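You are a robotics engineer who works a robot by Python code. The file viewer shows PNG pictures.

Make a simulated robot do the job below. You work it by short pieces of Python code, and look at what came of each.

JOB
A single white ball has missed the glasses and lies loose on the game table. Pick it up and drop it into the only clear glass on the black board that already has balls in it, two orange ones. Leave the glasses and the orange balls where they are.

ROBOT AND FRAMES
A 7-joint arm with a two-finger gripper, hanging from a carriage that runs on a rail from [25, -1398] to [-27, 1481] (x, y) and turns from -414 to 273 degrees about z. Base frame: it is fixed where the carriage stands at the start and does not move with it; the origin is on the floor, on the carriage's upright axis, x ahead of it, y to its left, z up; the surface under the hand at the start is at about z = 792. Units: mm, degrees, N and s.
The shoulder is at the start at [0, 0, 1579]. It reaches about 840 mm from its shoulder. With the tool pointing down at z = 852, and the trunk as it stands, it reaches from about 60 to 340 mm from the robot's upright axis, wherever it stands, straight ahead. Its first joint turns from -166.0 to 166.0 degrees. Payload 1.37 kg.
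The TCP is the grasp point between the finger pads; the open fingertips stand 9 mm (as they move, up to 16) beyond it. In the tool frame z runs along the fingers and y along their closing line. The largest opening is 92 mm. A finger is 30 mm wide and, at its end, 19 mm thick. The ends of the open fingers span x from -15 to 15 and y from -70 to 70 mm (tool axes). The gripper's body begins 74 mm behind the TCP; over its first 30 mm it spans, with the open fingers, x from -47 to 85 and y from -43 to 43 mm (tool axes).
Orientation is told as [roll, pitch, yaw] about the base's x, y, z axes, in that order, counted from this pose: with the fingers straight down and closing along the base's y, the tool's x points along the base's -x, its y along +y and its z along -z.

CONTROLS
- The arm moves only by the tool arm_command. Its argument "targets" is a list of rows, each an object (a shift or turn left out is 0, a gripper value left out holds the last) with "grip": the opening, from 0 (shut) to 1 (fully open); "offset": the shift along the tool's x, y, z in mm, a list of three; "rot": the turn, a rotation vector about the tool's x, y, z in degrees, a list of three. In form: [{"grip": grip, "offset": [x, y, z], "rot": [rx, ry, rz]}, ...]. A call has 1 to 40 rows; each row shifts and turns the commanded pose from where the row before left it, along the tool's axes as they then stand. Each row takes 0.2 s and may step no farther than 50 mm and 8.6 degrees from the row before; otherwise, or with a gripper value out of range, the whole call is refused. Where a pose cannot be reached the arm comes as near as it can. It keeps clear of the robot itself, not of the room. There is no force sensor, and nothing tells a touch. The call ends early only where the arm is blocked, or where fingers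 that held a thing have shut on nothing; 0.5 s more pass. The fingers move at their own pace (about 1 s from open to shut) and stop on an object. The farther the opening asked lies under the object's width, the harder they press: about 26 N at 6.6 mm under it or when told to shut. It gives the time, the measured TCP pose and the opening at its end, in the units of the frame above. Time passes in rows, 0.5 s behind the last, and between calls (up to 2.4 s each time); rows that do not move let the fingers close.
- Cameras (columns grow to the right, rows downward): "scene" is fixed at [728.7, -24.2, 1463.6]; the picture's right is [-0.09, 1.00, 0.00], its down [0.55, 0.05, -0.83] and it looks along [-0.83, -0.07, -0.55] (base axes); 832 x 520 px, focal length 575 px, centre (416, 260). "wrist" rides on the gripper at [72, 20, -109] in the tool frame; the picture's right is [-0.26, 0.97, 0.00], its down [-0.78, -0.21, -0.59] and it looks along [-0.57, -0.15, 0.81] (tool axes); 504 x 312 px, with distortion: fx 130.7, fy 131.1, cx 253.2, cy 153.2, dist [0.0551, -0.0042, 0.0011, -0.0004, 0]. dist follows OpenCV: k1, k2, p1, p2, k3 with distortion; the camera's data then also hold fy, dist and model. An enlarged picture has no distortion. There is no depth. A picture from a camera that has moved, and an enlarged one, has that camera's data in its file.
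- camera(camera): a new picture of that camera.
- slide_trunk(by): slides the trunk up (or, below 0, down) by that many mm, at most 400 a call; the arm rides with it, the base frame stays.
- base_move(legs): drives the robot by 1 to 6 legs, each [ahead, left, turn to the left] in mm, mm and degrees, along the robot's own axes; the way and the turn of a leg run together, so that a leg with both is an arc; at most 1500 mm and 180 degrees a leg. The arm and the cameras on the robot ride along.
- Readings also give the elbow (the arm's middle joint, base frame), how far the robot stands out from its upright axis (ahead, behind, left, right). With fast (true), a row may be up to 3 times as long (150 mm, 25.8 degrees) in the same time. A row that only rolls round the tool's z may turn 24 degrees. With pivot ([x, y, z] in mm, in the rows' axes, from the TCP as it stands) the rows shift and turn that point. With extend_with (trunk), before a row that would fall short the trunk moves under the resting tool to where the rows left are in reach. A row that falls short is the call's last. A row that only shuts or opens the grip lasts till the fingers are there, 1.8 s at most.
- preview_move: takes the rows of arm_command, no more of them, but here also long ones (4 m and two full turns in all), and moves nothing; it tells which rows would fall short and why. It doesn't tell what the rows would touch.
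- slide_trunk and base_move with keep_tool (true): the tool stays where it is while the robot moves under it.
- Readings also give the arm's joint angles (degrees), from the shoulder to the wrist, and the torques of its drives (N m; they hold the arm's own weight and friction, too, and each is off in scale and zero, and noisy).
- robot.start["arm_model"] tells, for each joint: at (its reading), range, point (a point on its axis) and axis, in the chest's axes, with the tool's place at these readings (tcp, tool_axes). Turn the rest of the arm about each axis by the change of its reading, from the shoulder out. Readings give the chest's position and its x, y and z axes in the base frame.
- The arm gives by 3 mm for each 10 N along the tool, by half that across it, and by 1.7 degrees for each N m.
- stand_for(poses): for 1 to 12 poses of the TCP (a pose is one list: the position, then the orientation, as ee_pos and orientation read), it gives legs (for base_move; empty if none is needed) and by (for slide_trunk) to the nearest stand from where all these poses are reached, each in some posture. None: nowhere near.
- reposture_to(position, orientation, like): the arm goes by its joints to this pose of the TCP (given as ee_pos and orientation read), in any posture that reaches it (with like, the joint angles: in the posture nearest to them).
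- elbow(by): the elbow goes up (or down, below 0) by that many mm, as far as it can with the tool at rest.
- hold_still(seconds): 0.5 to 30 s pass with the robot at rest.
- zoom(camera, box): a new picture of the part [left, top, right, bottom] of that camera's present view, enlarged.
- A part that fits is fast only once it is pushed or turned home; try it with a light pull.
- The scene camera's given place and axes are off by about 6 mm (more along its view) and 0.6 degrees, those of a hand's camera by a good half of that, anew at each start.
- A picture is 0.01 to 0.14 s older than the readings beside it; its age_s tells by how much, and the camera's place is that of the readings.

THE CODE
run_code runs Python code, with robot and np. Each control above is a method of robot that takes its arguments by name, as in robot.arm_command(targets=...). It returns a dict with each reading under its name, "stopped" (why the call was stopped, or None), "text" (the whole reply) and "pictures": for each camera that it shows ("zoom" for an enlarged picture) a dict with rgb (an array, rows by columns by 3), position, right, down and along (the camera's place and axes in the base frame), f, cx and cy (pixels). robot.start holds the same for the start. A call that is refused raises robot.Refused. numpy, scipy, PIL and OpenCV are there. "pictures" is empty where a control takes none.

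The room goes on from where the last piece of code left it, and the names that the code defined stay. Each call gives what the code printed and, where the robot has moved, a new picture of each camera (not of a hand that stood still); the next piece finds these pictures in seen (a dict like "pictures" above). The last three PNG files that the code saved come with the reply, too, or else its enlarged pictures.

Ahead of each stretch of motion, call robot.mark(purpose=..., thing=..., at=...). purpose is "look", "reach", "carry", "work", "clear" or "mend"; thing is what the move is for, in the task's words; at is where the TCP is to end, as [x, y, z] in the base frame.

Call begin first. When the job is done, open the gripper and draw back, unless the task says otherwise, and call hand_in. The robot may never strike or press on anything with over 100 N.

Request:
begin()

```text
The code runs in /workdir/runs/start0.
time_s: 0.0
ee_pos: [275.2, -333.0, 1178.0]
orientation: [0.0, -0.1, 0.0]
finger_gap: 91.6
joint angles: [42.4, 16.5, 11.7, 86.8, 0.0, -115.1, -42.4]
joint torques: [0.04, 19.39, 13.02, 6.5, -1.07, -0.05, -0.03]
elbow: [109.1, -102.5, 1309.7]
trunk travel left (down, up): [-618.0, 42.0]
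robot x, y, heading: [1.2, 0.8, -0.3]
stands out: [367.0, 94.0, 100.0, 404.0]
chest position: [-0.4, 0.6, 1579.1]
chest axes: [[1.0, 0.0, 0.0], [0.0, 1.0, 0.0], [0.0, 0.0, 1.0]]
at 0 s; pictures: scene, wrist
```

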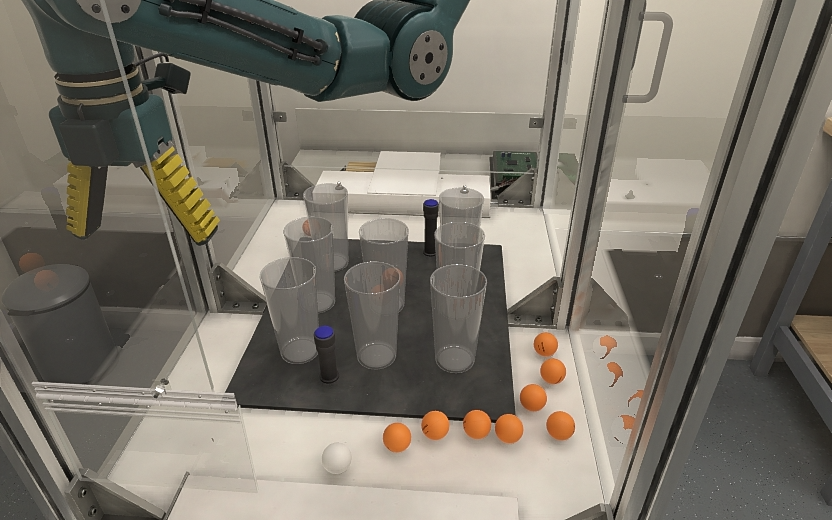

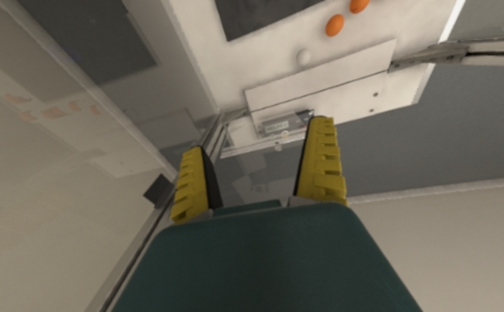

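```python
import json
print({k:v for k,v in robot.start.items() if k not in('pictures','text')})
for k,p in robot.start['pictures'].items():
    print(k,{a:b for a,b in p.items() if a!='rgb'})
z1=robot.zoom(camera='scene',box=[240,160,530,400])
z2=robot.zoom(camera='scene',box=[0,260,416,520])
z3=robot.zoom(camera='scene',box=[0,0,416,260])
```

```text
{'stopped': None, 'time_s': 0.0, 'ee_pos': [275.2, -333.0, 1178.0], 'orientation': [0.0, -0.1, 0.0], 'finger_gap': 91.6, 'joint angles': [42.4, 16.5, 11.7, 86.8, 0.0, -115.1, -42.4], 'joint torques': [0.04, 19.39, 13.02, 6.5, -1.07, -0.05, -0.03], 'elbow': [109.1, -102.5, 1309.7], 'trunk travel left (down, up)': [-618.0, 42.0], 'robot x, y, heading': [1.2, 0.8, -0.3], 'stands out': [367.0, 94.0, 100.0, 404.0], 'chest position': [-0.4, 0.6, 1579.1], 'chest axes': [[1.0, 0.0, 0.0], [0.0, 1.0, 0.0], [0.0, 0.0, 1.0]], 'arm_model': {'at': [42.38, 16.54, 11.75, 86.77, 0.0, -115.06, -42.38], 'range': [[-164.0, 164.0], [-66.0, 124.0], [-26.0, 95.0], [2.0, 147.0], [-164.0, 164.0], [-115.0, 115.0], [-172.0, 172.0]], 'point': [[0.0, 0.0, 98.3], [0.0, 0.0, 0.0], [32.8, -29.9, -149.4], [110.2, -100.5, -270.1], [183.5, -167.4, -262.3], [275.3, -333.0, -178.5], [275.3, -333.0, -248.5]], 'axis': [[0.0, 0.0, -1.0], [-0.6741, -0.7387, 0.0], [-0.6741, -0.7387, 0.0], [-0.6741, -0.7387, 0.0], [0.6692, -0.6106, 0.4235], [-0.6741, -0.7387, 0.0], [0.0, 0.0, -1.0]], 'slides': [False, False, False, False, False, False, False], 'tcp': [275.3, -333.0, -401.5], 'tool_axes': [[-1.0, 0.0, 0.0], [0.0, 1.0, 0.0], [0.0, 0.0, -1.0]]}}
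scene {'position': array([ 728.7,  -24.2, 1463.6]), 'right': array([-0.0861,  0.9963,  0.    ]), 'down': array([ 0.5517,  0.0477, -0.8327]), 'along': array([-0.8296, -0.0717, -0.5538]), 'f': 575.3, 'cx': 416.0, 'cy': 260.0, 'age_s': 0.032}
wrist {'position': array([ 201. , -311.9, 1286.7]), 'right': array([ 2.622e-01,  9.650e-01, -3.000e-04]), 'down': array([ 0.7793, -0.2116,  0.59  ]), 'along': array([ 0.5692, -0.1549, -0.8075]), 'f': 130.7, 'cx': 253.2, 'cy': 153.2, 'fy': 131.1, 'dist': array([ 0.0551, -0.0042,  0.0011, -0.0004,  0.    ]), 'model': 'radial', 'age_s': 0.022}
at 0 s; pictures: 002_zoom.png, 003_zoom.png, 004_zoom.png
```

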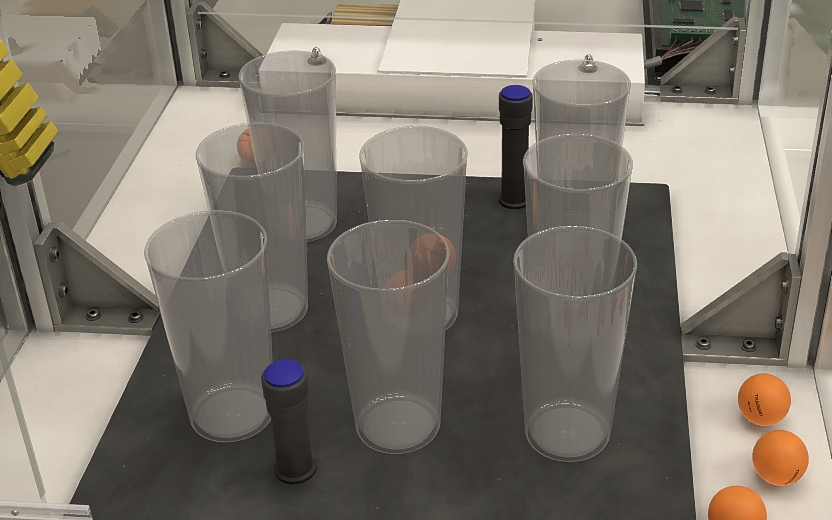

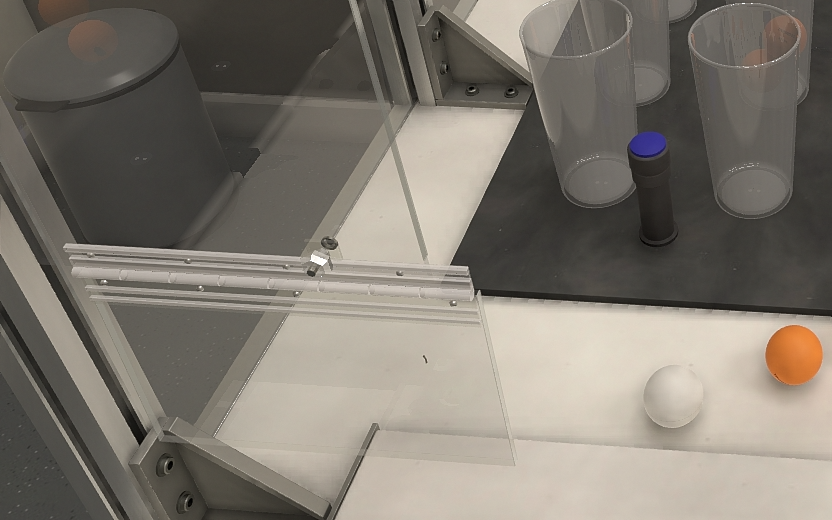

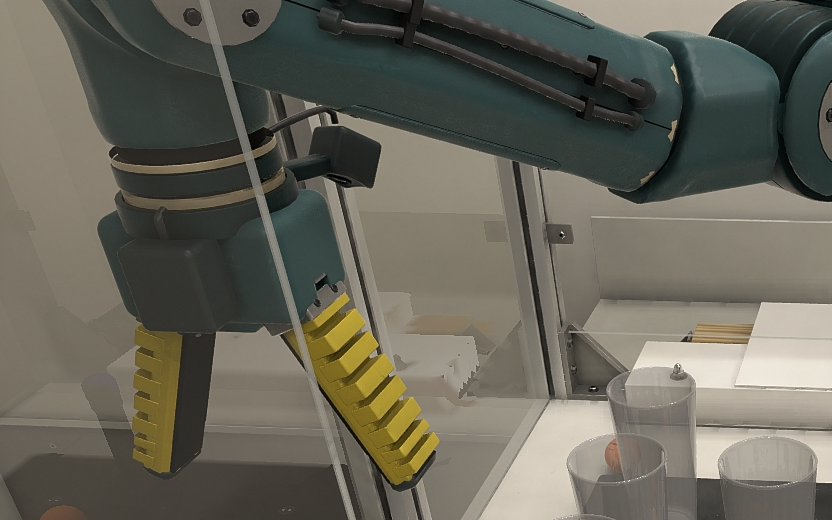

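```python
z1=robot.zoom(camera='scene',box=[310,205,470,325])
z2=robot.zoom(camera='wrist',box=[170,0,470,180])
z3=robot.zoom(camera='scene',box=[416,0,832,260])
for z in (z1,z2,z3): print({a:b for a,b in z['pictures']['zoom'].items() if a!='rgb'})
```

```text
{'position': array([ 728.7,  -24.2, 1463.6]), 'right': array([-0.0861,  0.9963,  0.    ]), 'down': array([ 0.5517,  0.0477, -0.8327]), 'along': array([-0.8296, -0.0717, -0.5538]), 'f': 2492.9, 'cx': 528.7, 'cy': 238.3, 'age_s': 0.032}
{'position': array([ 201. , -311.9, 1286.7]), 'right': array([ 2.622e-01,  9.650e-01, -3.000e-04]), 'down': array([ 0.7793, -0.2116,  0.59  ]), 'along': array([ 0.5692, -0.1549, -0.8075]), 'f': 237.2, 'cx': 147.3, 'cy': 262.3, 'age_s': 0.022}
{'position': array([ 728.7,  -24.2, 1463.6]), 'right': array([-0.0861,  0.9963,  0.    ]), 'down': array([ 0.5517,  0.0477, -0.8327]), 'along': array([-0.8296, -0.0717, -0.5538]), 'f': 1150.6, 'cx': 0.0, 'cy': 520.0, 'age_s': 0.032}
at 0 s; pictures: 005_zoom.png, 006_zoom.png, 007_zoom.png
```

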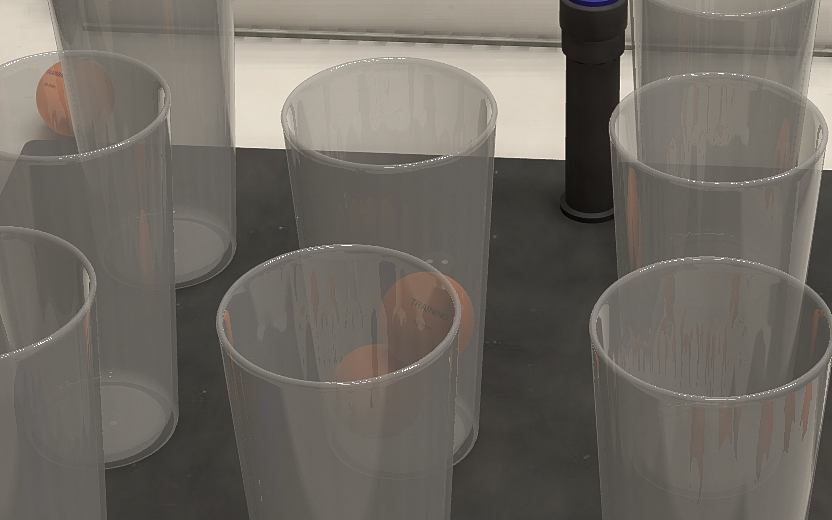

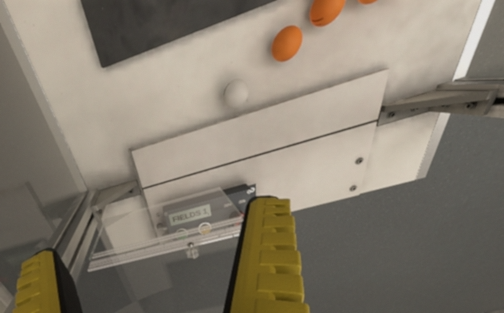

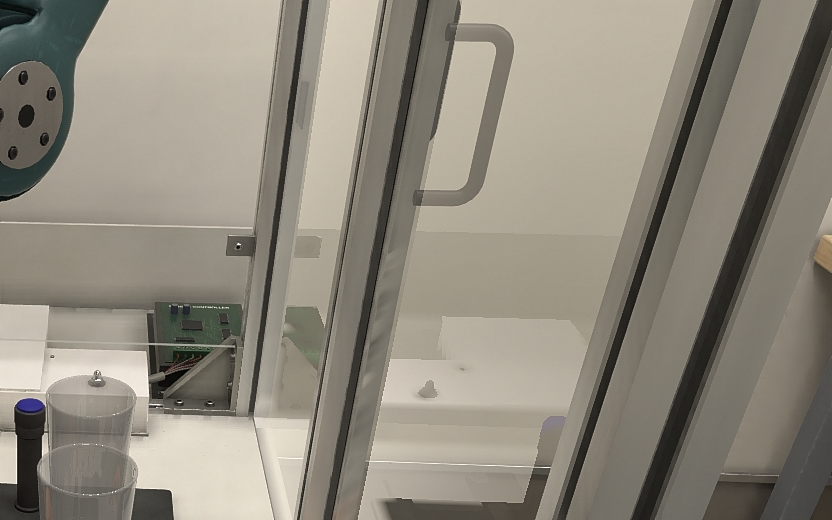

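```python
import cv2
from PIL import Image
S=robot.start['pictures']['scene']; W0=robot.start['pictures']['wrist']
def ray(p,u,v):
    if 'dist' in p:
        K=np.array([[p['f'],0,p['cx']],[0,p['fy'],p['cy']],[0,0,1]])
        x,y=cv2.undistortPointsIter(np.array([[[u,v]]],float),K,np.array(p['dist']),None,None,(3,100,1e-9))[0,0]
    else:
        x,y=(u-p['cx'])/p['f'],(v-p['cy'])/p['f']
    d=p['along']+x*p['right']+y*p['down']
    return np.array(p['position'],float),d/np.linalg.norm(d)
def onz(p,u,v,z):
    o,d=ray(p,u,v); return o+d*(z-o[2])/d[2]
def tri(*rs):
    A=np.zeros((3,3));b=np.zeros(3)
    for o,d in rs:
        M=np.eye(3)-np.outer(d,d);A+=M;b+=M@o
    x=np.linalg.solve(A,b)
    return x,[np.linalg.norm(np.cross(x-o,d)) for o,d in rs]
def proj(p,X):
    d=np.array(X,float)-p['position']
    c=np.array([d@p['right'],d@p['down'],d@p['along']]).T
    if 'dist' in p:
        K=np.array([[p['f'],0,p['cx']],[0,p['fy'],p['cy']],[0,0,1]])
        return cv2.projectPoints(c.reshape(-1,3),np.zeros(3),np.zeros(3),K,np.array(p['dist']))[0].squeeze()
    return np.array([p['cx']+p['f']*c[...,0]/c[...,2],p['cy']+p['f']*c[...,1]/c[...,2]]).T
np.set_printoptions(precision=1,suppress=True)
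WZ=z2['pictures']['zoom']; GZ=z1['pictures']['zoom']
print('ball',tri(ray(S,337,458),ray(WZ,236.5,94)))
print('orange',tri(ray(S,397,437),ray(WZ,287,43.5)))
print('board corner',tri(ray(S,224,402),ray(WZ,102,67)))
print('plate corner L',tri(ray(S,188,474),ray(WZ,132,150)))
print('plate corner R',tri(ray(S,518,498),ray(WZ,388,69)))
zb=robot.zoom(camera='scene',box=[290,410,450,510])['pictures']['zoom']
zw=robot.zoom(camera='wrist',box=[270,0,390,90])['pictures']['zoom']
zw2=robot.zoom(camera='wrist',box=[195,80,335,170])['pictures']['zoom']
```

```text
ball (array([ 244.7, -173.2,  814.9]), [np.float64(0.98237387522367), np.float64(0.9823738752236899)])
orange (array([202. , -97.4, 812.9]), [np.float64(1.3060702545534268), np.float64(1.306070254553404)])
board corner (array([ 153.3, -369.3,  804.2]), [np.float64(4.624939270243414), np.float64(4.624939270243299)])
plate corner L (array([ 281.6, -363.6,  809.8]), [np.float64(0.4193065608100731), np.float64(0.41930656081014844)])
plate corner R (array([275.5,  66.2, 800.8]), [np.float64(2.09417930795038), np.float64(2.0941793079504767)])
at 0 s; pictures: 008_zoom.png, 009_zoom.png, 010_zoom.png
```

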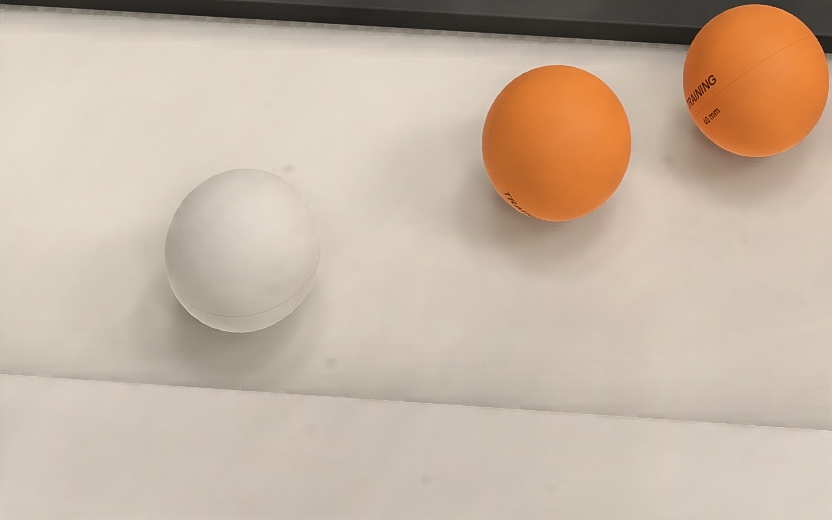

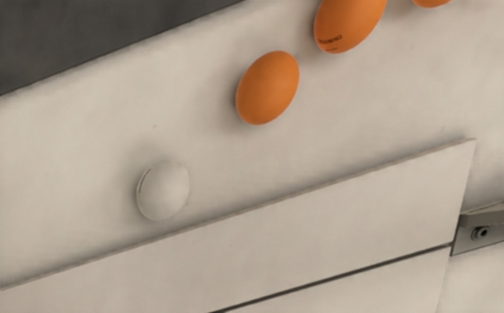

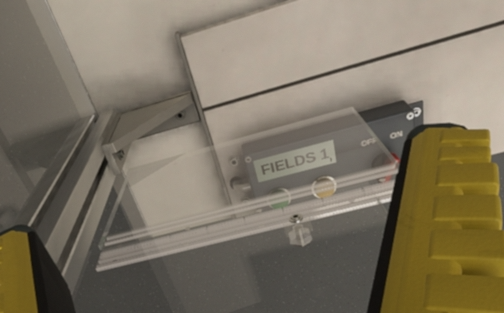

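```python
print('ball',tri(ray(zb,243,250.5),ray(zw,163.5,190)), onz(zb,243,250.5,812), onz(zw,163.5,190,812))
print('orange',tri(ray(zb,556.5,143),ray(zw,267.5,88)))
o,d=ray(zb,243,250.5)
a=np.arccos(ray(zb,165,250.5)[1]@ray(zb,321,250.5)[1]); print('dist by size',20/np.sin(a/2), o+d*20/np.sin(a/2))
# panel
print('nut',tri(ray(S,160,390),ray(zw2,300,235)))
print('panel lower right',tri(ray(S,257,492),ray(zw2,352,107)))
print('hinge left',tri(ray(S,33,383),ray(zw2,97,268)))
# glasses
for zz in (797,802): print('target bottom',onz(GZ,402,432,zz))
for zz in (930,950,960,970,980,990,1000):
    l,r,t,b=[onz(GZ,*q,zz) for q in [(281,114),(497,110),(392,58),(387,167)]]
    print(zz,(t+b)/2,(l+r)/2,np.linalg.norm(l-r),np.linalg.norm(t-b))
for n,(u,v) in dict(fl=(298,349),fm=(376,355),fr=(455,358),ml=(317,299),bl=(332,259),torch=(329,377)).items(): print(n,onz(S,u,v,802))
g2=robot.zoom(camera='scene',box=[330,250,430,380])['pictures']['zoom']
g3=robot.zoom(camera='scene',box=[0,100,330,520])['pictures']['zoom']
```

```text
ball (array([ 244.1, -173.9,  813.6]), [np.float64(1.0880651162853303), np.float64(1.0880651162852575)]) [ 242.2 -173.4  812. ] [ 244.8 -174.4  812. ]
orange (array([202.1, -97.3, 812.1]), [np.float64(1.2330814602357116), np.float64(1.2330814602357991)])
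dist by size 825.2915945599327 [ 243.1 -173.2  813.2]
nut (array([ 363.3, -301.1, 1056.9]), [np.float64(0.4164618946958554), np.float64(0.4164618946957092)])
panel lower right (array([ 357.9, -232.1,  898.3]), [np.float64(0.43046807990801234), np.float64(0.43046807990804226)])
hinge left (array([ 359.5, -432.7, 1050.5]), [np.float64(0.4439392727755097), np.float64(0.4439392727755039)])
target bottom [-114.5 -152.1  797. ]
target bottom [-108.2 -151.1  802. ]
930 [-161.9 -159.6  930. ] [-160.7 -159.7  930. ] 90.27786427659312 89.21973679576699
950 [-128.5 -154.6  950. ] [-127.3 -154.6  950. ] 86.89413623024406 85.87566869997373
960 [-111.8 -152.   960. ] [-110.7 -152.1  960. ] 85.2022722070695 84.20363465207696
970 [ -95.1 -149.5  970. ] [ -94.  -149.5  970. ] 83.51040818389497 82.53160060418027
980 [ -78.4 -147.   980. ] [ -77.3 -147.   980. ] 81.81854416072046 80.8595665562836
990 [ -61.7 -144.4  990. ] [ -60.7 -144.4  990. ] 80.1266801375459 79.18753250838691
1000 [ -45.  -141.9 1000. ] [ -44.  -141.9 1000. ] 78.4348161143714 77.51549846049024
fl [  24.5 -284.6  802. ]
fm [  27.7 -151.6  802. ]
fr [ 23.5 -20.4 802. ]
ml [-114.1 -284.3  802. ]
bl [-251.1 -284.4  802. ]
torch [  84.3 -218.8  802. ]
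at 0 s; pictures: 011_zoom.png, 012_zoom.png
```

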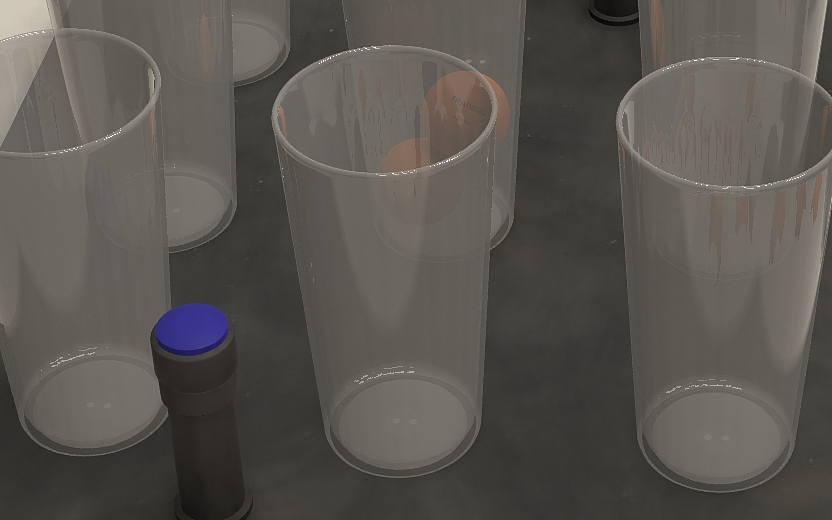

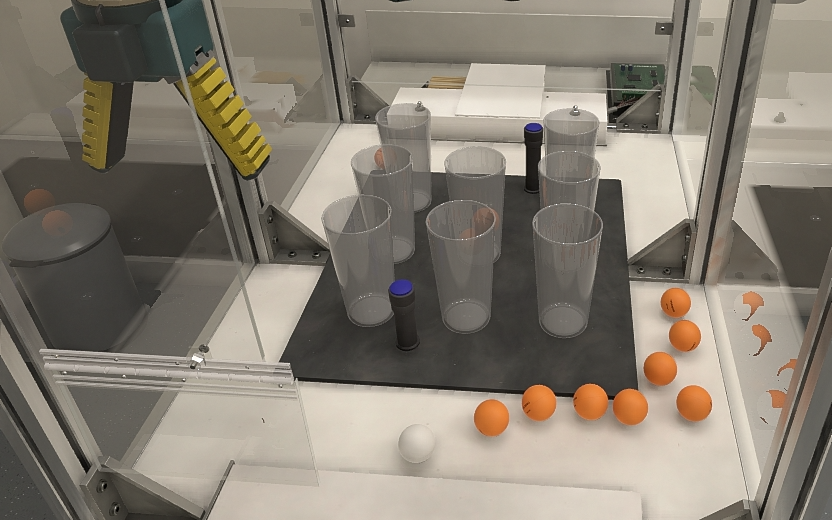

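```python
from scipy.spatial.transform import Rotation as Rot
for n,(u,v) in dict(rmid=(567,329),rfront=(610,505),rback=(543,209),lmid=(207,313),lback=(276,200),lfront=(100,478)).items(): print(n,onz(S,u,v,792))
print('upper panel edge', [ (lambda o,d:o+d*(358-o[0])/d[0])(*ray(S,*q)) for q in [(213,390),(102,0),(237,398)]])
R0=np.diag([-1.,1,-1])
def Rof(rpy): return Rot.from_euler('xyz',rpy,degrees=True).as_matrix()@R0
def rows_from(poses,p0,Ra):
    rows=[];p=np.array(p0,float);R=Ra
    for q,Rq,g in poses:
        r={'offset':(R.T@(np.array(q)-p)).tolist(),'rot':Rot.from_matrix(R.T@Rq).as_rotvec(degrees=True).tolist()}
        if g is not None: r['grip']=float(g)
        rows.append(r);p=np.array(q,float);R=Rq
    return rows
p0=np.array(robot.start['ee_pos']);Rs=Rof(robot.start['orientation'])
print(robot.stand_for(poses=[[244,-173.5,815,0,0,-10],[244,-173.5,1030,0,0,-10],[-112,-152,985,0,0,-90],[60,-170,1040,0,0,-50]])['text'])
print(robot.preview_move(targets=rows_from([([244,-173.5,1050],Rof([0,0,-10]),None),([244,-173.5,900],Rof([0,0,-10]),None),([244,-173.5,815],Rof([0,0,-10]),None)],p0,Rs)))
```

```text
rmid [-78.9 176.7 792. ]
rfront [267.6 186.2 792. ]
rback [-527.1  177.3  792. ]
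lmid [ -67.5 -481.4  792. ]
lback [-517.1 -483.2  792. ]
lfront [ 285.8 -488.4  792. ]
upper panel edge [array([ 358. , -250.9, 1055.9]), array([ 358. , -253. , 1399.8]), array([ 358. , -228.9, 1047. ])]
legs: [[1.4, -75.0, 0.0]]
by: -100.0
{'stopped': None, 'text': 'would fall short: row 3 (row 3: the arm is stretched; short by 8.0 mm and 0.0 degrees; the last pose is in reach with the trunk moved by -50.0 mm; with extend_with the robot looks for a place from which the rows are in reach)', 'would fall short': 'row 3 (row 3: the arm is stretched; short by 8.0 mm and 0.0 degrees; the last pose is in reach with the trunk moved by -50.0 mm; with extend_with the robot looks for a place from which the rows are in reach)', 'pictures': {}}
at 0 s; pictures: scene, wrist
```

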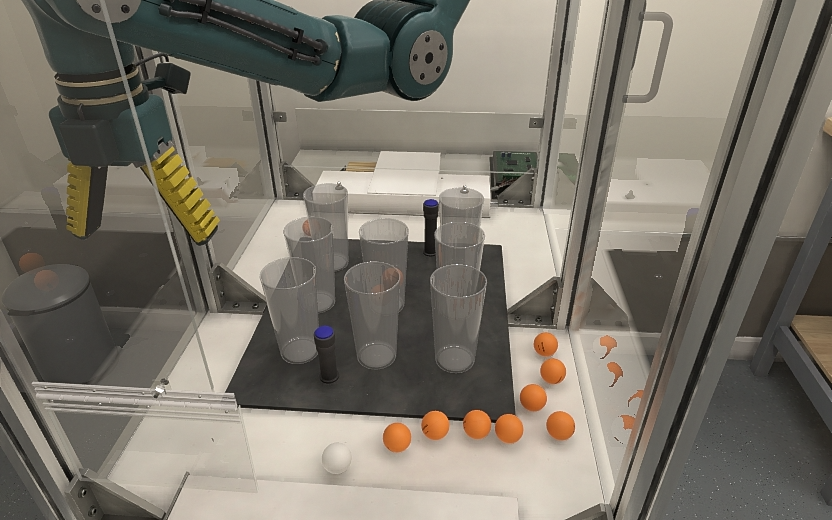

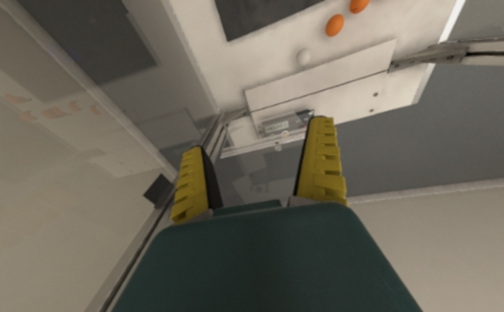

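```python
AM=robot.start['arm_model']
q0=np.array(AM['at']);PT=np.array(AM['point']);AX=np.array(AM['axis']);RG=np.array(AM['range'])
def fk(q,chest=(0,0,1579.1)):
    R=np.eye(3);t=np.zeros(3);pts=[];axs=[]
    for i in range(7):
        pts.append(R@PT[i]+t);axs.append(R@AX[i])
        Ri=Rot.from_rotvec(AX[i]/np.linalg.norm(AX[i])*np.radians(q[i]-q0[i])).as_matrix()
        t=t+R@(PT[i]-Ri@PT[i]);R=R@Ri
    c=np.array(chest)
    return R@np.array(AM['tcp'])+t+c,R@np.array(AM['tool_axes']).T,np.array(pts)+c,np.array(axs)
def ik(q,p,Rt,chest=(0,0,1579.1),w=np.ones(7)):
    q=q.copy()
    for it in range(200):
        x,R,pts,axs=fk(q,chest)
        e=np.r_[(p-x)/300,Rot.from_matrix(Rt@R.T).as_rotvec()]
        if np.linalg.norm(e)<1e-4:break
        J=np.r_[np.cross(axs,x-pts).T/300,axs.T]*w
        dq=w*(J.T@np.linalg.solve(J@J.T+1e-3*np.eye(6),e))
        q=np.clip(q+np.clip(np.degrees(dq),-4,4),RG[:,0]-.1,RG[:,1]+.1)
    return q,np.linalg.norm(e[:3])*300,pts
for chest in [(0,0,1579),(0,0,1539),(0,0,1619),(1,-75,1579),(1,-100,1579)]:
  for w3 in (1,0):
    w=np.ones(7);w[2]=w3
    print(chest,w3);q=q0.copy()
    for p,y in [((244,-173,1000),-10),((244,-173,816),-10),((225,-200,1000),-20),((110,-250,1020),-45),((-20,-235,1020),-70),((-80,-195,1010),-85),((-112,-152,1000),-90),((-112,-152,982),-90)]:
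        q,e,pts=ik(q,np.array(p,float),Rof([0,0,y]),chest,w)
        print('  ',p,q,round(e,1),'j3',pts[2],'elbow',pts[3])
```

```text
[  -0.3    0.2 1224.5]
   (244, -173, 816) [ 23.7  20.5 -26.1  60.7   0.  -55.1 -13.7] 0.0 j3 [  50.   -21.9 1393. ] elbow [  67.9  -29.7 1234.4]
   (225, -200, 1000) [ 30.1  -9.7   7.1  98.5  -0.  -95.9 -10.1] 0.0 j3 [ -22.8   13.2 1385.4] elbow [   1.4   -0.8 1228. ]
   (110, -250, 1020) [ 53.5 -16.5  10.1 105.6  -0.  -99.3  -8.5] 0.0 j3 [ -26.3   35.6 1389.6] elbow [ -15.9   21.5 1230.7]
   (-20, -235, 1020) [ 80.  -23.4   9.5 112.1  -0.  -98.2 -10. ] 0.0 j3 [ -10.7   60.9 1396. ] elbow [ -11.3   64.3 1236.2]
   (-80, -195, 1010) [ 95.7 -27.3   7.6 114.9  -0.  -95.1 -10.7] 0.0 j3 [   7.1   71.2 1400.6] elbow [   9.    90.8 1242. ]
   (-112, -152, 1000) [107.7 -30.8   6.  116.6  -0.  -91.8 -17.7] 0.0 j3 [  24.3   76.  1405.1] elbow [  34.5  107.9 1248.9]
   (-112, -152, 982) [107.7 -29.7   4.6 113.6  -0.  -88.5 -17.7] 0.0 j3 [  23.5   73.5 1403.6] elbow [  34.   106.1 1247.5]
(0, 0, 1539) 0
   (244, -173, 1000) [ 23.7 -12.4  11.8  96.1  -0.  -95.4 -13.7] 0.0 j3 [ -30.7   13.5 1386.8] elbow [  -0.3    0.2 1230.5]
   (244, -173, 816) [ 23.7   2.7  11.8  38.8   0.  -53.3 -13.7] 0.0 j3 [   6.8   -3.  1383.3] elbow [  73.6  -32.2 1241.1]
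   (225, -200, 1000) [ 30.1 -12.1  11.8  95.7   0.  -95.4 -10.1] 0.0 j3 [ -28.2   16.3 1386.6] elbow [   1.5   -0.8 1230.5]
   (110, -250, 1020) [ 53.5 -17.3  11.8 104.7  -0.  -99.1  -8.5] 0.0 j3 [ -27.6   37.3 1390.2] elbow [ -15.9   21.5 1231.6]
   (-20, -235, 1020) [ 80.  -24.6  11.8 110.8  -0.  -97.9 -10. ] 0.0 j3 [ -11.2   63.9 1397.3] elbow [ -11.3   64.3 1237.4]
   (-80, -195, 1010) [ 95.7 -29.6  11.8 112.5  -0.  -94.7 -10.7] 0.0 j3 [   7.6   76.5 1403.4] elbow [   9.    90.7 1244.2]
   (-112, -152, 1000) [107.7 -33.9  11.8 113.3  -0.  -91.2 -17.7] 0.0 j3 [  26.5   82.7 1409.6] elbow [  34.5  107.7 1251.9]
   (-112, -152, 982) [107.7 -33.4  11.8 109.5  -0.  -87.8 -17.7] 0.0 j3 [  26.2   81.7 1408.9] elbow [  33.8  105.5 1251. ]
(0, 0, 1619) 1
   (244, -173, 1000) [ 23.7  -0.   -8.7  89.6   0.  -80.9 -13.7] 0.0 j3 [  -0.1    0.1 1463.1] elbow [  10.    -4.3 1303.7]
   (244, -173, 816) [ 23.3  36.  -10.3  17.6  -0.1 -24.1 -13.3] 163.5 j3 [  85.5  -36.9 1494.1] elbow [ 169.8  -73.3 1363.2]
   (225, -200, 1000) [ 30.1 -28.8  77.1  10.2  -0.  -58.5 -10.1] 0.0 j3 [ -64.9   37.6 1482.4] elbow [  56.1  -32.4 1405. ]
   (110, -250, 1020) [ 53.5 -42.1  85.4  17.9  -0.  -61.2  -8.5] 0.0 j3 [ -62.2   84.  1503.4] elbow [  16.7  -22.5 1413.9]
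   (-20, -235, 1020) [ 80.  -53.5  89.5  23.7  -0.  -59.6 -10. ] 0.0 j3 [ -21.7  123.4 1526.4] elbow [  -0.9    5.4 1420.7]
   (-80, -195, 1010) [ 95.7 -58.5  89.8  25.4  -0.  -56.6 -10.7] 0.0 j3 [  13.1  132.2 1537.6] elbow [   2.2   21.9 1422.5]
   (-112, -152, 1000) [107.7 -62.1  89.4  26.5  -0.  -53.7 -17.7] 0.0 j3 [  42.   131.2 1546.1] elbow [  10.8   33.5 1423.5]
   (-112, -152, 982) [107.7 -57.4  85.2  23.7  -0.  -51.6 -17.7] 0.0 j3 [  40.  125. 1535.] elbow [   8.4   26.2 1413.5]
(0, 0, 1619) 0
   (244, -173, 1000) [ 23.7  -9.9  11.8  77.7   0.  -79.5 -13.7] 0.0 j3 [ -24.6   10.8 1465.5] elbow [  11.9   -5.2 1310.7]
   (244, -173, 816) [ 23.2  23.4  11.8   5.7  -2.8 -24.2  -9.9] 117.4 j3 [  47.6  -20.3 1472. ] elbow [ 149.4  -63.7 1356.7]
   (225, -200, 1000) [  54.    -9.9   11.8   79.2 -164.1   81.   146. ] 63.3 j3 [ -15.8   21.8 1465.5] elbow [   7.7  -10.6 1310.7]
   (110, -250, 1020) [  79.9  -16.3   11.8   89.5 -164.1   85.   145.1] 63.8 j3 [  -7.6   42.9 1469.4] elbow [  -3.6   20.6 1311.2]
   (-20, -235, 1020) [ 110.7  -23.3   11.8   95.5 -164.1   84.   139.3] 63.7 j3 [  21.8   57.5 1475.8] elbow [  20.7   54.5 1316. ]
   (-80, -195, 1010) [ 130.1  -27.4   11.8   96.6 -164.1   80.9  134.9] 63.3 j3 [  46.3   54.9 1480.7] elbow [  51.7   61.3 1321.1]
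   (-112, -152, 1000) [ 146.3  -30.9   11.8   96.9 -164.1   77.7  123.7] 62.7 j3 [  66.6   44.4 1485.3] elbow [  81.6   54.3 1326.5]
   (-112, -152, 982) [ 146.3  -29.6   11.8   92.3 -164.1   74.4  123.7] 61.8 j3 [  64.1   42.7 1483.5] elbow [  76.2   50.7 1324.4]
(1, -75, 1579) 1
   (244, -173, 1000) [  8.6  -8.1  -9.3 106.    0.  -88.5   1.4] 0.0 j3 [ -20.8  -71.7 1424.7] elbow [ -33.9  -69.7 1265.4]
   (244, -173, 816) [  8.6  22.1 -26.1  46.7   0.  -42.8   1.4] 0.0 j3 [  59.1  -83.8 1434.6] elbow [  83.   -87.4 1276.7]
   (225, -200, 1000) [ 15.5 -18.1   8.4  97.1   0.  -87.4   4.5] 0.0 j3 [ -45.6  -62.  1430.8] elbow [ -37.6  -64.2 1271.2]
   (110, -250, 1020) [ 41.  -29.1  10.1 107.8  -0.  -88.8   4. ] 0.0 j3 [ -56.1  -25.3 1442.8] elbow [ -69.4  -13.7 1283.9]
   (-20, -235, 1020) [ 75.5 -36.5   7.3 114.8  -0.  -85.6  -5.5] 0.0 j3 [ -22.2   14.6 1453.6] elbow [ -33.5   58.6 1300.4]
   (-80, -195, 1010) [ 99.4 -38.4   5.5 115.2  -0.  -82.3 -14.4] 0.0 j3 [  16.8   20.6 1456.9] elbow [  25.8   75.2 1307. ]
   (-112, -152, 1000) [119.5 -39.    4.5 114.2  -0.  -79.7 -29.5] 0.0 j3 [  49.3   10.3 1457.9] elbow [  78.7   62.1 1309.5]
   (-112, -152, 982) [119.5 -37.3   3.2 110.8  -0.  -76.7 -29.5] 0.0 j3 [  47.5    7.1 1454.9] elbow [  76.3   57.8 1306.1]
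(1, -75, 1579) 0
   (244, -173, 1000) [  8.6 -18.7  11.8  94.2   0.  -87.2   1.4] 0.0 j3 [ -48.5  -67.5 1431.4] elbow [ -32.8  -69.8 1272.4]
   (244, -173, 816) [  8.6   5.9  11.8  21.9   0.  -39.5   1.4] 0.0 j3 [  16.9  -77.4 1424. ] elbow [  96.6  -89.5 1286. ]
   (225, -200, 1000) [ 15.5 -19.8  11.8  95.1   0.  -87.    4.5] 0.0 j3 [ -49.8  -60.9 1432.3] elbow [ -37.3  -64.3 1273. ]
   (110, -250, 1020) [ 41.  -30.   11.8 106.9  -0.  -88.7   4. ] 0.0 j3 [ -57.7  -23.9 1444. ] elbow [ -69.3  -13.8 1284.9]
   (-20, -235, 1020) [ 75.5 -38.8  11.8 112.2  -0.  -85.1  -5.5] 0.0 j3 [ -23.5   19.6 1457.6] elbow [ -33.4   58.2 1302.8]
   (-80, -195, 1010) [ 99.4 -41.8  11.8 111.6  -0.  -81.6 -14.4] 0.0 j3 [  17.9   27.4 1462.7] elbow [  25.7   74.4 1310.2]
   (-112, -152, 1000) [119.5 -42.8  11.8 110.1  -0.  -79.  -29.5] 0.0 j3 [  53.2   17.2 1464.7] elbow [  78.1   61.2 1313.1]
   (-112, -152, 982) [119.5 -41.7  11.8 105.8  -0.  -75.9 -29.5] 0.0 j3 [  52.1   15.2 1462.6] elbow [  75.5   56.6 1310.1]
(1, -100, 1579) 1
   (244, -173, 1000) [  2.9  -9.6  -9.3 107.3   0.  -88.3   7. ] 0.0 j3 [ -25.1  -98.6 1425.3] elbow [ -42.6  -97.7 1266.5]
   (244, -173, 816) [  2.9  19.7 -26.1  50.2   0.  -43.8   7.1] 0.0 j3 [  53.5 -102.7 1432.3] elbow [  71.  -103.6 1273.4]
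   (225, -200, 1000) [  9.8 -20.5   9.   98.5   0.  -87.   10.2] 0.0 j3 [ -52.7  -90.7 1433. ] elbow [ -49.5  -91.2 1273.2]
   (110, -250, 1020) [ 35.  -33.1   9.9 110.6  -0.  -87.4  10. ] 0.0 j3 [ -68.6  -51.3 1448.4] elbow [ -92.4  -34.6 1291.2]
   (-20, -235, 1020) [ 72.6 -40.8   5.9 117.9  -0.  -83.   -2.6] 0.0 j3 [ -29.4   -2.8 1461.1] elbow [ -47.5   54.9 1313.1]
   (-80, -195, 1010) [101.5 -41.9   4.4 117.6  -0.  -80.  -16.5] 0.0 j3 [  21.8    2.1 1463.1] elbow [  35.2   68.  1318.1]
   (-112, -152, 1000) [126.2 -41.1   3.6 115.7  -0.  -78.3 -36.2] 0.0 j3 [  61.5  -17.4 1461.5] elbow [ 101.1   36.6 1316.4]
   (-112, -152, 982) [126.2 -39.3   2.4 112.2  -0.  -75.4 -36.2] 0.0 j3 [  59.3  -20.4 1458.3] elbow [  98.1   32.4 1312.6]
(1, -100, 1579) 0
   (244, -173, 1000) [  2.9 -20.3  11.8  95.5   0.  -87.    7. ] 0.0 j3 [ -53.   -97.2 1432.8] elbow [ -41.5  -97.8 1273.4]
   (244, -173, 816) [  2.9   2.9  11.8  26.6   0.  -41.2   7.1] 0.0 j3 [   8.8 -100.4 1423.3] elbow [  82.  -104.1 1281.3]
   (225, -200, 1000) [  9.8 -21.9  11.8  96.8   0.  -86.7  10.2] 0.0 j3 [ -56.2  -90.1 1434.4] elbow [ -49.2  -91.3 1274.7]
   (110, -250, 1020) [ 35.  -34.   11.8 109.5  -0.  -87.2  10. ] 0.0 j3 [ -70.4  -50.  1449.8] elbow [ -92.3  -34.7 1292.2]
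   (-20, -235, 1020) [ 72.6 -43.9  11.8 114.6  -0.  -82.4  -2.6] 0.0 j3 [ -31.3    3.2 1466.8] elbow [ -47.3   54.2 1316.1]
   (-80, -195, 1010) [101.5 -45.9  11.8 113.4  -0.  -79.3 -16.5] 0.0 j3 [  23.3    9.6 1470.5] elbow [  35.    66.9 1321.8]
   (-112, -152, 1000) [126.2 -45.4  11.8 111.1  -0.  -77.5 -36.2] 0.0 j3 [  66.6  -10.6 1469.5] elbow [ 100.3   35.5 1320.2]
   (-112, -152, 982) [126.2 -44.1  11.8 106.9  -0.  -74.5 -36.2] 0.0 j3 [  65.2  -12.5 1467.2] elbow [  97.1   31.  1316.7]
at 0 s; pictures: none, as the robot has not moved
```

```python
from scipy.spatial.transform import Slerp
from math import comb
def bez(ctrl,n=400):
    c=np.array(ctrl,float);k=len(c)-1;t=np.linspace(0,1,n)[:,None]
    return sum(comb(k,i)*t**i*(1-t)**(k-i)*c[i] for i in range(k+1))
def path(P,Ra,Rb,n,g0=None,g1=None):
    L=np.r_[0,np.cumsum(np.linalg.norm(np.diff(P,axis=0),axis=1))]
    sl=Slerp([0,1],Rot.from_matrix([Ra,Rb]));out=[]
    for i in range(1,n+1):
        s=.5-.5*np.cos(np.pi*i/n)
        out.append((np.array([np.interp(s*L[-1],L,P[:,k]) for k in range(3)]),sl(s).as_matrix(),None if g1 is None else g0+(g1-g0)*s))
    return out
def show(r): print(r['text'])
hover=[243.5,-173.6,895]
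rows=rows_from(path(bez([p0,[245,-215,1090],[243.5,-173.6,990],hover]),Rs,Rof([0,0,-10]),14,1.0,0.72),p0,Rs)
pv=robot.preview_move(targets=rows);print(pv['text'])
robot.mark(purpose='reach',thing='white ball',at=[243.5,-173.6,815])
r=robot.arm_command(targets=rows);show(r);H1=r['pictures']
if r['stopped'] is None:
    r=robot.base_move(legs=[[1.6,-85,0]],keep_tool=True);show(r)
```

```text
every row is in reach
time_s: 3.2
ee_pos: [242.1, -173.9, 895.5]
orientation: [0.0, 0.2, -9.9]
finger_gap: 68.4
joint angles: [23.8, 3.3, -5.3, 68.5, 0.0, -66.6, -14.0]
joint torques: [0.43, 10.43, 8.48, 5.8, -1.04, -0.03, -0.03]
elbow: [36.4, -13.2, 1267.7]
joints allow a turn about the tool's z of: [180.0, -150.0]
trunk travel left (down, up): [-618.0, 42.0]
robot x, y, heading: [1.2, 0.8, -0.3]
stands out: [315.0, 94.0, 100.0, 229.0]
chest position: [-0.4, 0.6, 1579.1]
chest axes: [[1.0, 0.0, 0.0], [0.0, 1.0, 0.0], [0.0, 0.0, 1.0]]
time_s: 5.8
ee_pos: [244.3, -174.2, 894.0]
orientation: [-0.1, 0.1, -9.9]
finger_gap: 68.4
joint angles: [6.3, -5.2, -4.1, 76.4, -0.1, -67.0, 3.5]
joint torques: [0.5, 8.19, 7.61, 5.74, -1.1, -0.13, -0.04]
elbow: [-2.8, -88.5, 1264.1]
trunk travel left (down, up): [-618.0, 42.0]
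robot x, y, heading: [2.5, -82.5, -0.1]
stands out: [290.0, 94.0, 100.0, 144.0]
chest position: [1.9, -85.8, 1578.3]
chest axes: [[1.0, 0.0, 0.0], [0.0, 1.0, 0.0001], [0.0, -0.0001, 1.0]]
at 6 s; pictures: scene, wrist
```

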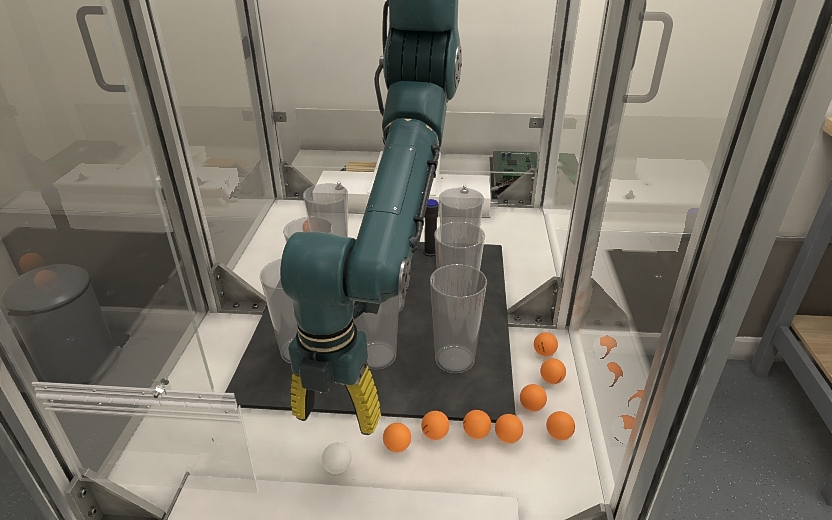

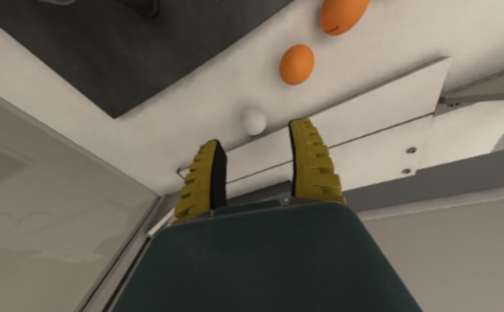

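```python
cur=r
a=robot.zoom(camera='wrist',box=[180,60,340,170])['pictures']['zoom']
b=robot.zoom(camera='scene',box=[250,360,450,490])['pictures']['zoom']
print(proj(a,[243.5,-173.6,812.5]),proj(a,cur['ee_pos']),proj(b,cur['ee_pos']))
Rc=Rof(cur['orientation'])
for s in(-1,1):
    X=np.array(cur['ee_pos'])+Rc@np.array([0,s*34.2,13]);print(proj(a,X),proj(b,X))
```

```text
[233.  164.6] [232.6 254.9] [339.5 231.8]
[148.5 254.7] [243.6 237.8]
[322.8 214.4] [443.9 281.5]
at 6 s; pictures: 020_zoom.png, 021_zoom.png
```

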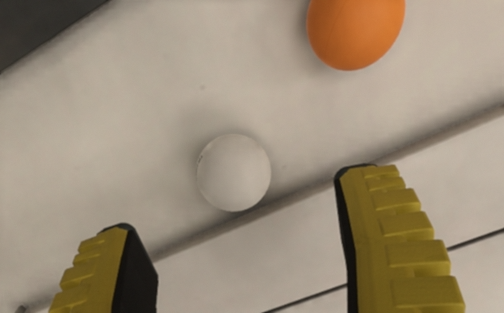

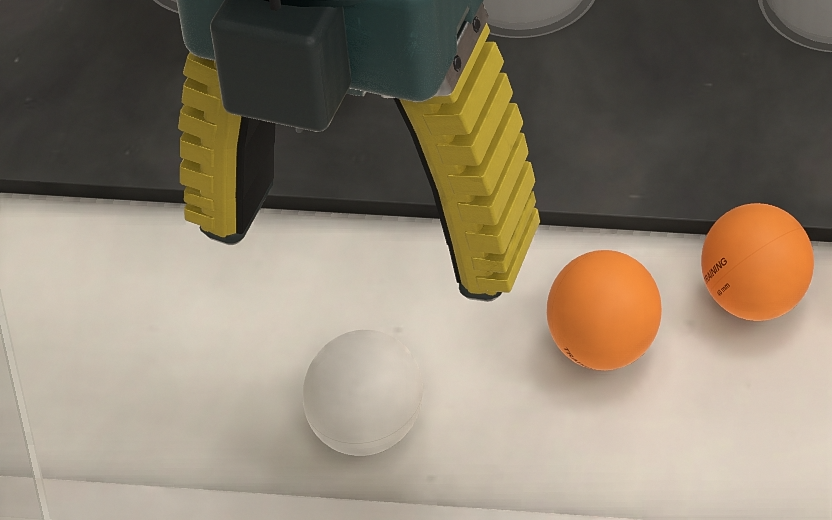

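```python
print(a['f'],a['cx'],a['cy'],a['position'])
o,d=ray(a,233.7,172.6)
ang=np.arccos(ray(a,196,172.6)[1]@ray(a,271.5,172.6)[1]);print('size',o+d*20/np.sin(ang/2))
print(onz(a,233.7,172.6,812),tri((o,d),ray(zb,243,250.5)),tri((o,d),ray(zw,163.5,190)))
Wc=seen['wrist']
print('orange',onz(Wc,296.5,64.5,812),tri(ray(Wc,296.5,64.5),ray(zb,556.5,143)))
print('plate R',tri(ray(Wc,450,57),ray(S,518,498)),'L',tri(ray(Wc,178,170),ray(S,188,474)))
print('edge',onz(a,260,220,805))
print('board',tri(ray(Wc,115,118),ray(WZ,102,67)))
```

```text
380.1 233.0 263.9 [ 175.3 -142.  1003.9]
size [ 247.9 -175.2  811.8]
[ 247.8 -175.2  812. ] (array([ 245.8, -173.3,  817. ]), [np.float64(0.9851654503435513), np.float64(0.9851654503435723)]) (array([ 245.3, -175. ,  816. ]), [np.float64(1.0790100668399714), np.float64(1.0790100668398313)])
orange [205.3 -98.7 812. ] (array([204.3, -97.7, 815.1]), [np.float64(1.7538320715115578), np.float64(1.753832071511553)])
plate R (array([278.2,  65. , 803.6]), [np.float64(3.0372987596321845), np.float64(3.037298759632)]) L (array([ 280.4, -363.7,  804.6]), [np.float64(2.8863330477409037), np.float64(2.8863330477408375)])
edge [ 284.1 -174.7  805. ]
board (array([ 156.6, -374.5,  795.5]), [np.float64(2.1175518976982723), np.float64(2.117551897698288)])
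at 6 s; pictures: none, as the robot has not moved
```

```python
p=np.array(cur['ee_pos']);Rc=Rof(cur['orientation'])
G=[246.8,-174.8,815]
rows=rows_from(path(bez([p,[246.8,-174.8,850],G]),Rc,Rof([0,0,-10]),6),p,Rc)
pv=robot.preview_move(targets=rows);print(pv['text'])
if 'every row' in pv['text']:
    robot.mark(purpose='reach',thing='white ball',at=G)
    r=robot.arm_command(targets=rows+[{'offset':[0,0,0]},{'grip':0.35}]);show(r);cur=r
    a=robot.zoom(camera='wrist',box=[180,90,340,200])['pictures']['zoom']
    b=robot.zoom(camera='scene',box=[250,380,450,510])['pictures']['zoom']
```

```text
every row is in reach
time_s: 8.0
ee_pos: [246.0, -174.9, 817.7]
orientation: [0.0, 0.1, -9.9]
finger_gap: 36.8
joint angles: [6.2, 12.6, -12.3, 44.8, -0.1, -45.2, 3.6]
joint torques: [0.25, 10.45, 5.93, 3.68, -0.81, -0.01, -0.05]
elbow: [72.3, -93.8, 1267.9]
joints allow a turn about the tool's z of: [170.0, -170.0]
trunk travel left (down, up): [-618.0, 42.0]
robot x, y, heading: [2.5, -82.6, -0.1]
stands out: [297.0, 94.0, 100.0, 133.0]
chest position: [1.9, -85.9, 1578.3]
chest axes: [[1.0, 0.0, 0.0], [0.0, 1.0, 0.0], [0.0, 0.0, 1.0]]
at 8 s; pictures: scene, wrist, 024_zoom.png, 025_zoom.png
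```

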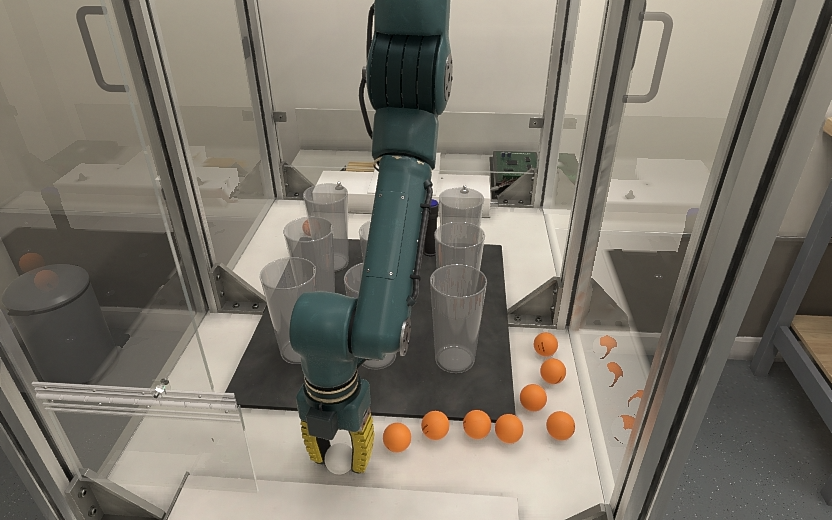

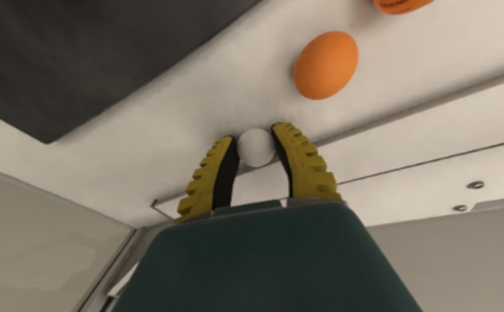

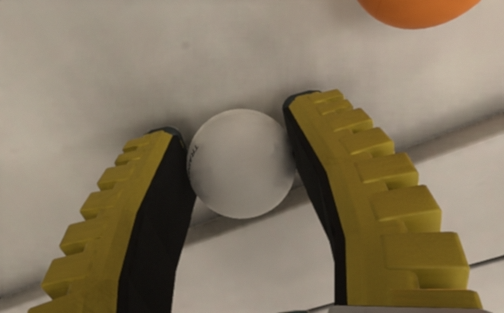

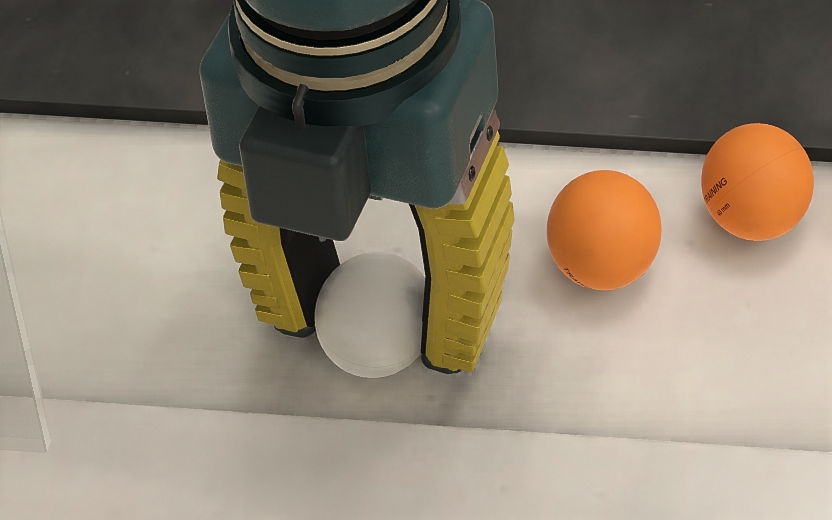

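```python
p=np.array(cur['ee_pos']);Rc=Rof(cur['orientation'])
o,d=ray(a,241,163.5);ang=np.arccos(ray(a,241,108.5)[1]@ray(a,241,218.5)[1]);B=o+d*20/np.sin(ang/2);print('ball',B,Rc.T@(B-p))
T=[-111,-152,1025]
P=bez([p,[250,-175,990],[235,-205,1080],[20,-305,1035],[-95,-215,1045],T])
poses=path(P,Rc,Rof([0,0,-10]),24)
q=np.array(cur['joint angles']);ch=cur['chest position']
for x,R,g in poses:
    q,e,pts=ik(q,x,R,ch);print(x,q,round(e,1),pts[3])
rows=rows_from(poses,p,Rc)
print(robot.preview_move(targets=rows)['text'])
```

```text
ball [ 247.8 -170.1  812.4] [-1.   5.   5.3]
[ 246.1 -174.9  820.1] [  6.6  11.9 -11.9  46.3   0.  -46.3   3.3] 0.0 [  68.5  -93.6 1269.8]
[ 246.2 -174.9  827.2] [  6.6   9.4 -10.8  50.4   0.  -49.1   3.3] 0.0 [  58.1  -92.4 1267.8]
[ 246.4 -175.1  838.8] [  6.6   5.7  -8.6  55.7   0.  -52.9   3.3] 0.0 [  44.2  -90.8 1265.7]
[ 246.4 -175.6  854.9] [  6.7   1.4  -5.7  61.6   0.  -57.5   3.2] 0.0 [  29.   -89.  1264.4]
[ 245.9 -176.6  875. ] [  7.   -3.1  -2.3  67.8   0.  -62.5   2.9] 0.0 [  13.6  -87.3 1264.1]
[ 244.2 -178.6  898.8] [  7.5  -7.8   1.4  73.9   0.  -67.7   2.4] 0.0 [  -1.4  -85.4 1265. ]
[ 240.1 -182.1  925.5] [  8.4 -12.5   5.4  80.2   0.  -73.1   1.5] 0.0 [ -16.2  -83.2 1267.1]
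[ 231.8 -187.8  953.9] [ 10.  -17.3   9.3  86.4  -0.  -78.4  -0.1] 0.0 [ -31.2  -80.  1270.2]
[ 216.8 -196.2  981.4] [ 12.7 -22.4  12.8  92.6  -0.  -83.1  -2.8] 0.0 [ -47.5  -74.7 1274.6]
[ 193.9 -206.6 1004.6] [ 16.7 -27.4  15.5  98.5  -0.  -86.6  -6.8] 0.0 [ -64.9  -65.8 1280.2]
[ 164.4 -217.2 1021.4] [ 22.1 -32.2  17.1 103.7  -0.  -88.6 -12.2] 0.0 [ -81.5  -52.  1286.8]
[ 131.1 -226.1 1032.1] [ 28.9 -36.5  17.7 108.   -0.  -89.3 -18.9] 0.0 [ -94.2  -32.9 1294.1]
[  95.9 -232.3 1038.2] [ 36.9 -40.1  17.7 111.3  -0.  -89.  -27. ] 0.0 [ -99.8   -9.4 1301.5]
[  60.6 -235.2 1041.1] [ 46.4 -42.9  17.5 113.6  -0.  -88.2 -36.4] 0.0 [ -95.5   16.4 1308.2]
[  26.3 -234.5 1041.8] [ 57.  -44.8  17.1 115.   -0.  -87.4 -47. ] 0.0 [ -80.5   41.  1313.4]
[  -5.9 -230.1 1041.1] [ 68.3 -46.   16.8 115.7  -0.  -86.6 -58.4] 0.0 [ -56.2   60.4 1316.7]
[ -34.9 -222.  1039.6] [ 79.7 -46.5  16.5 115.9  -0.  -85.9 -69.8] 0.0 [ -26.7   72.2 1318.4]
[ -59.7 -210.8 1037.5] [ 90.5 -46.6  16.2 115.8  -0.  -85.4 -80.5] 0.0 [   3.4   76.1 1319.1]
[ -79.4 -197.5 1035.2] [100.1 -46.7  16.  115.5  -0.  -84.8 -90.1] 0.0 [  30.5   74.3 1319.3]
[ -93.8 -183.6 1032.6] [108.2 -46.7  15.7 115.2  -0.  -84.2 -98.2] 0.0 [  52.9   69.5 1319.6]
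[-103.  -170.8 1030. ] [ 114.4  -46.8   15.4  115.    -0.   -83.6 -104.4] 0.0 [  70.1   64.2 1320.2]
[-108.1 -160.6 1027.5] [ 118.8  -47.    15.2  114.8   -0.   -83.  -108.8] 0.0 [  82.    59.8 1320.9]
[-110.4 -154.2 1025.7] [ 121.3  -47.1   14.9  114.6   -0.   -82.5 -111.3] 0.0 [  89.    57.1 1321.5]
[-111. -152. 1025.] [ 122.2  -47.1   14.9  114.6   -0.   -82.3 -112.2] 0.0 [  91.3   56.2 1321.7]
every row is in reach
at 8 s; pictures: scene, wrist
```

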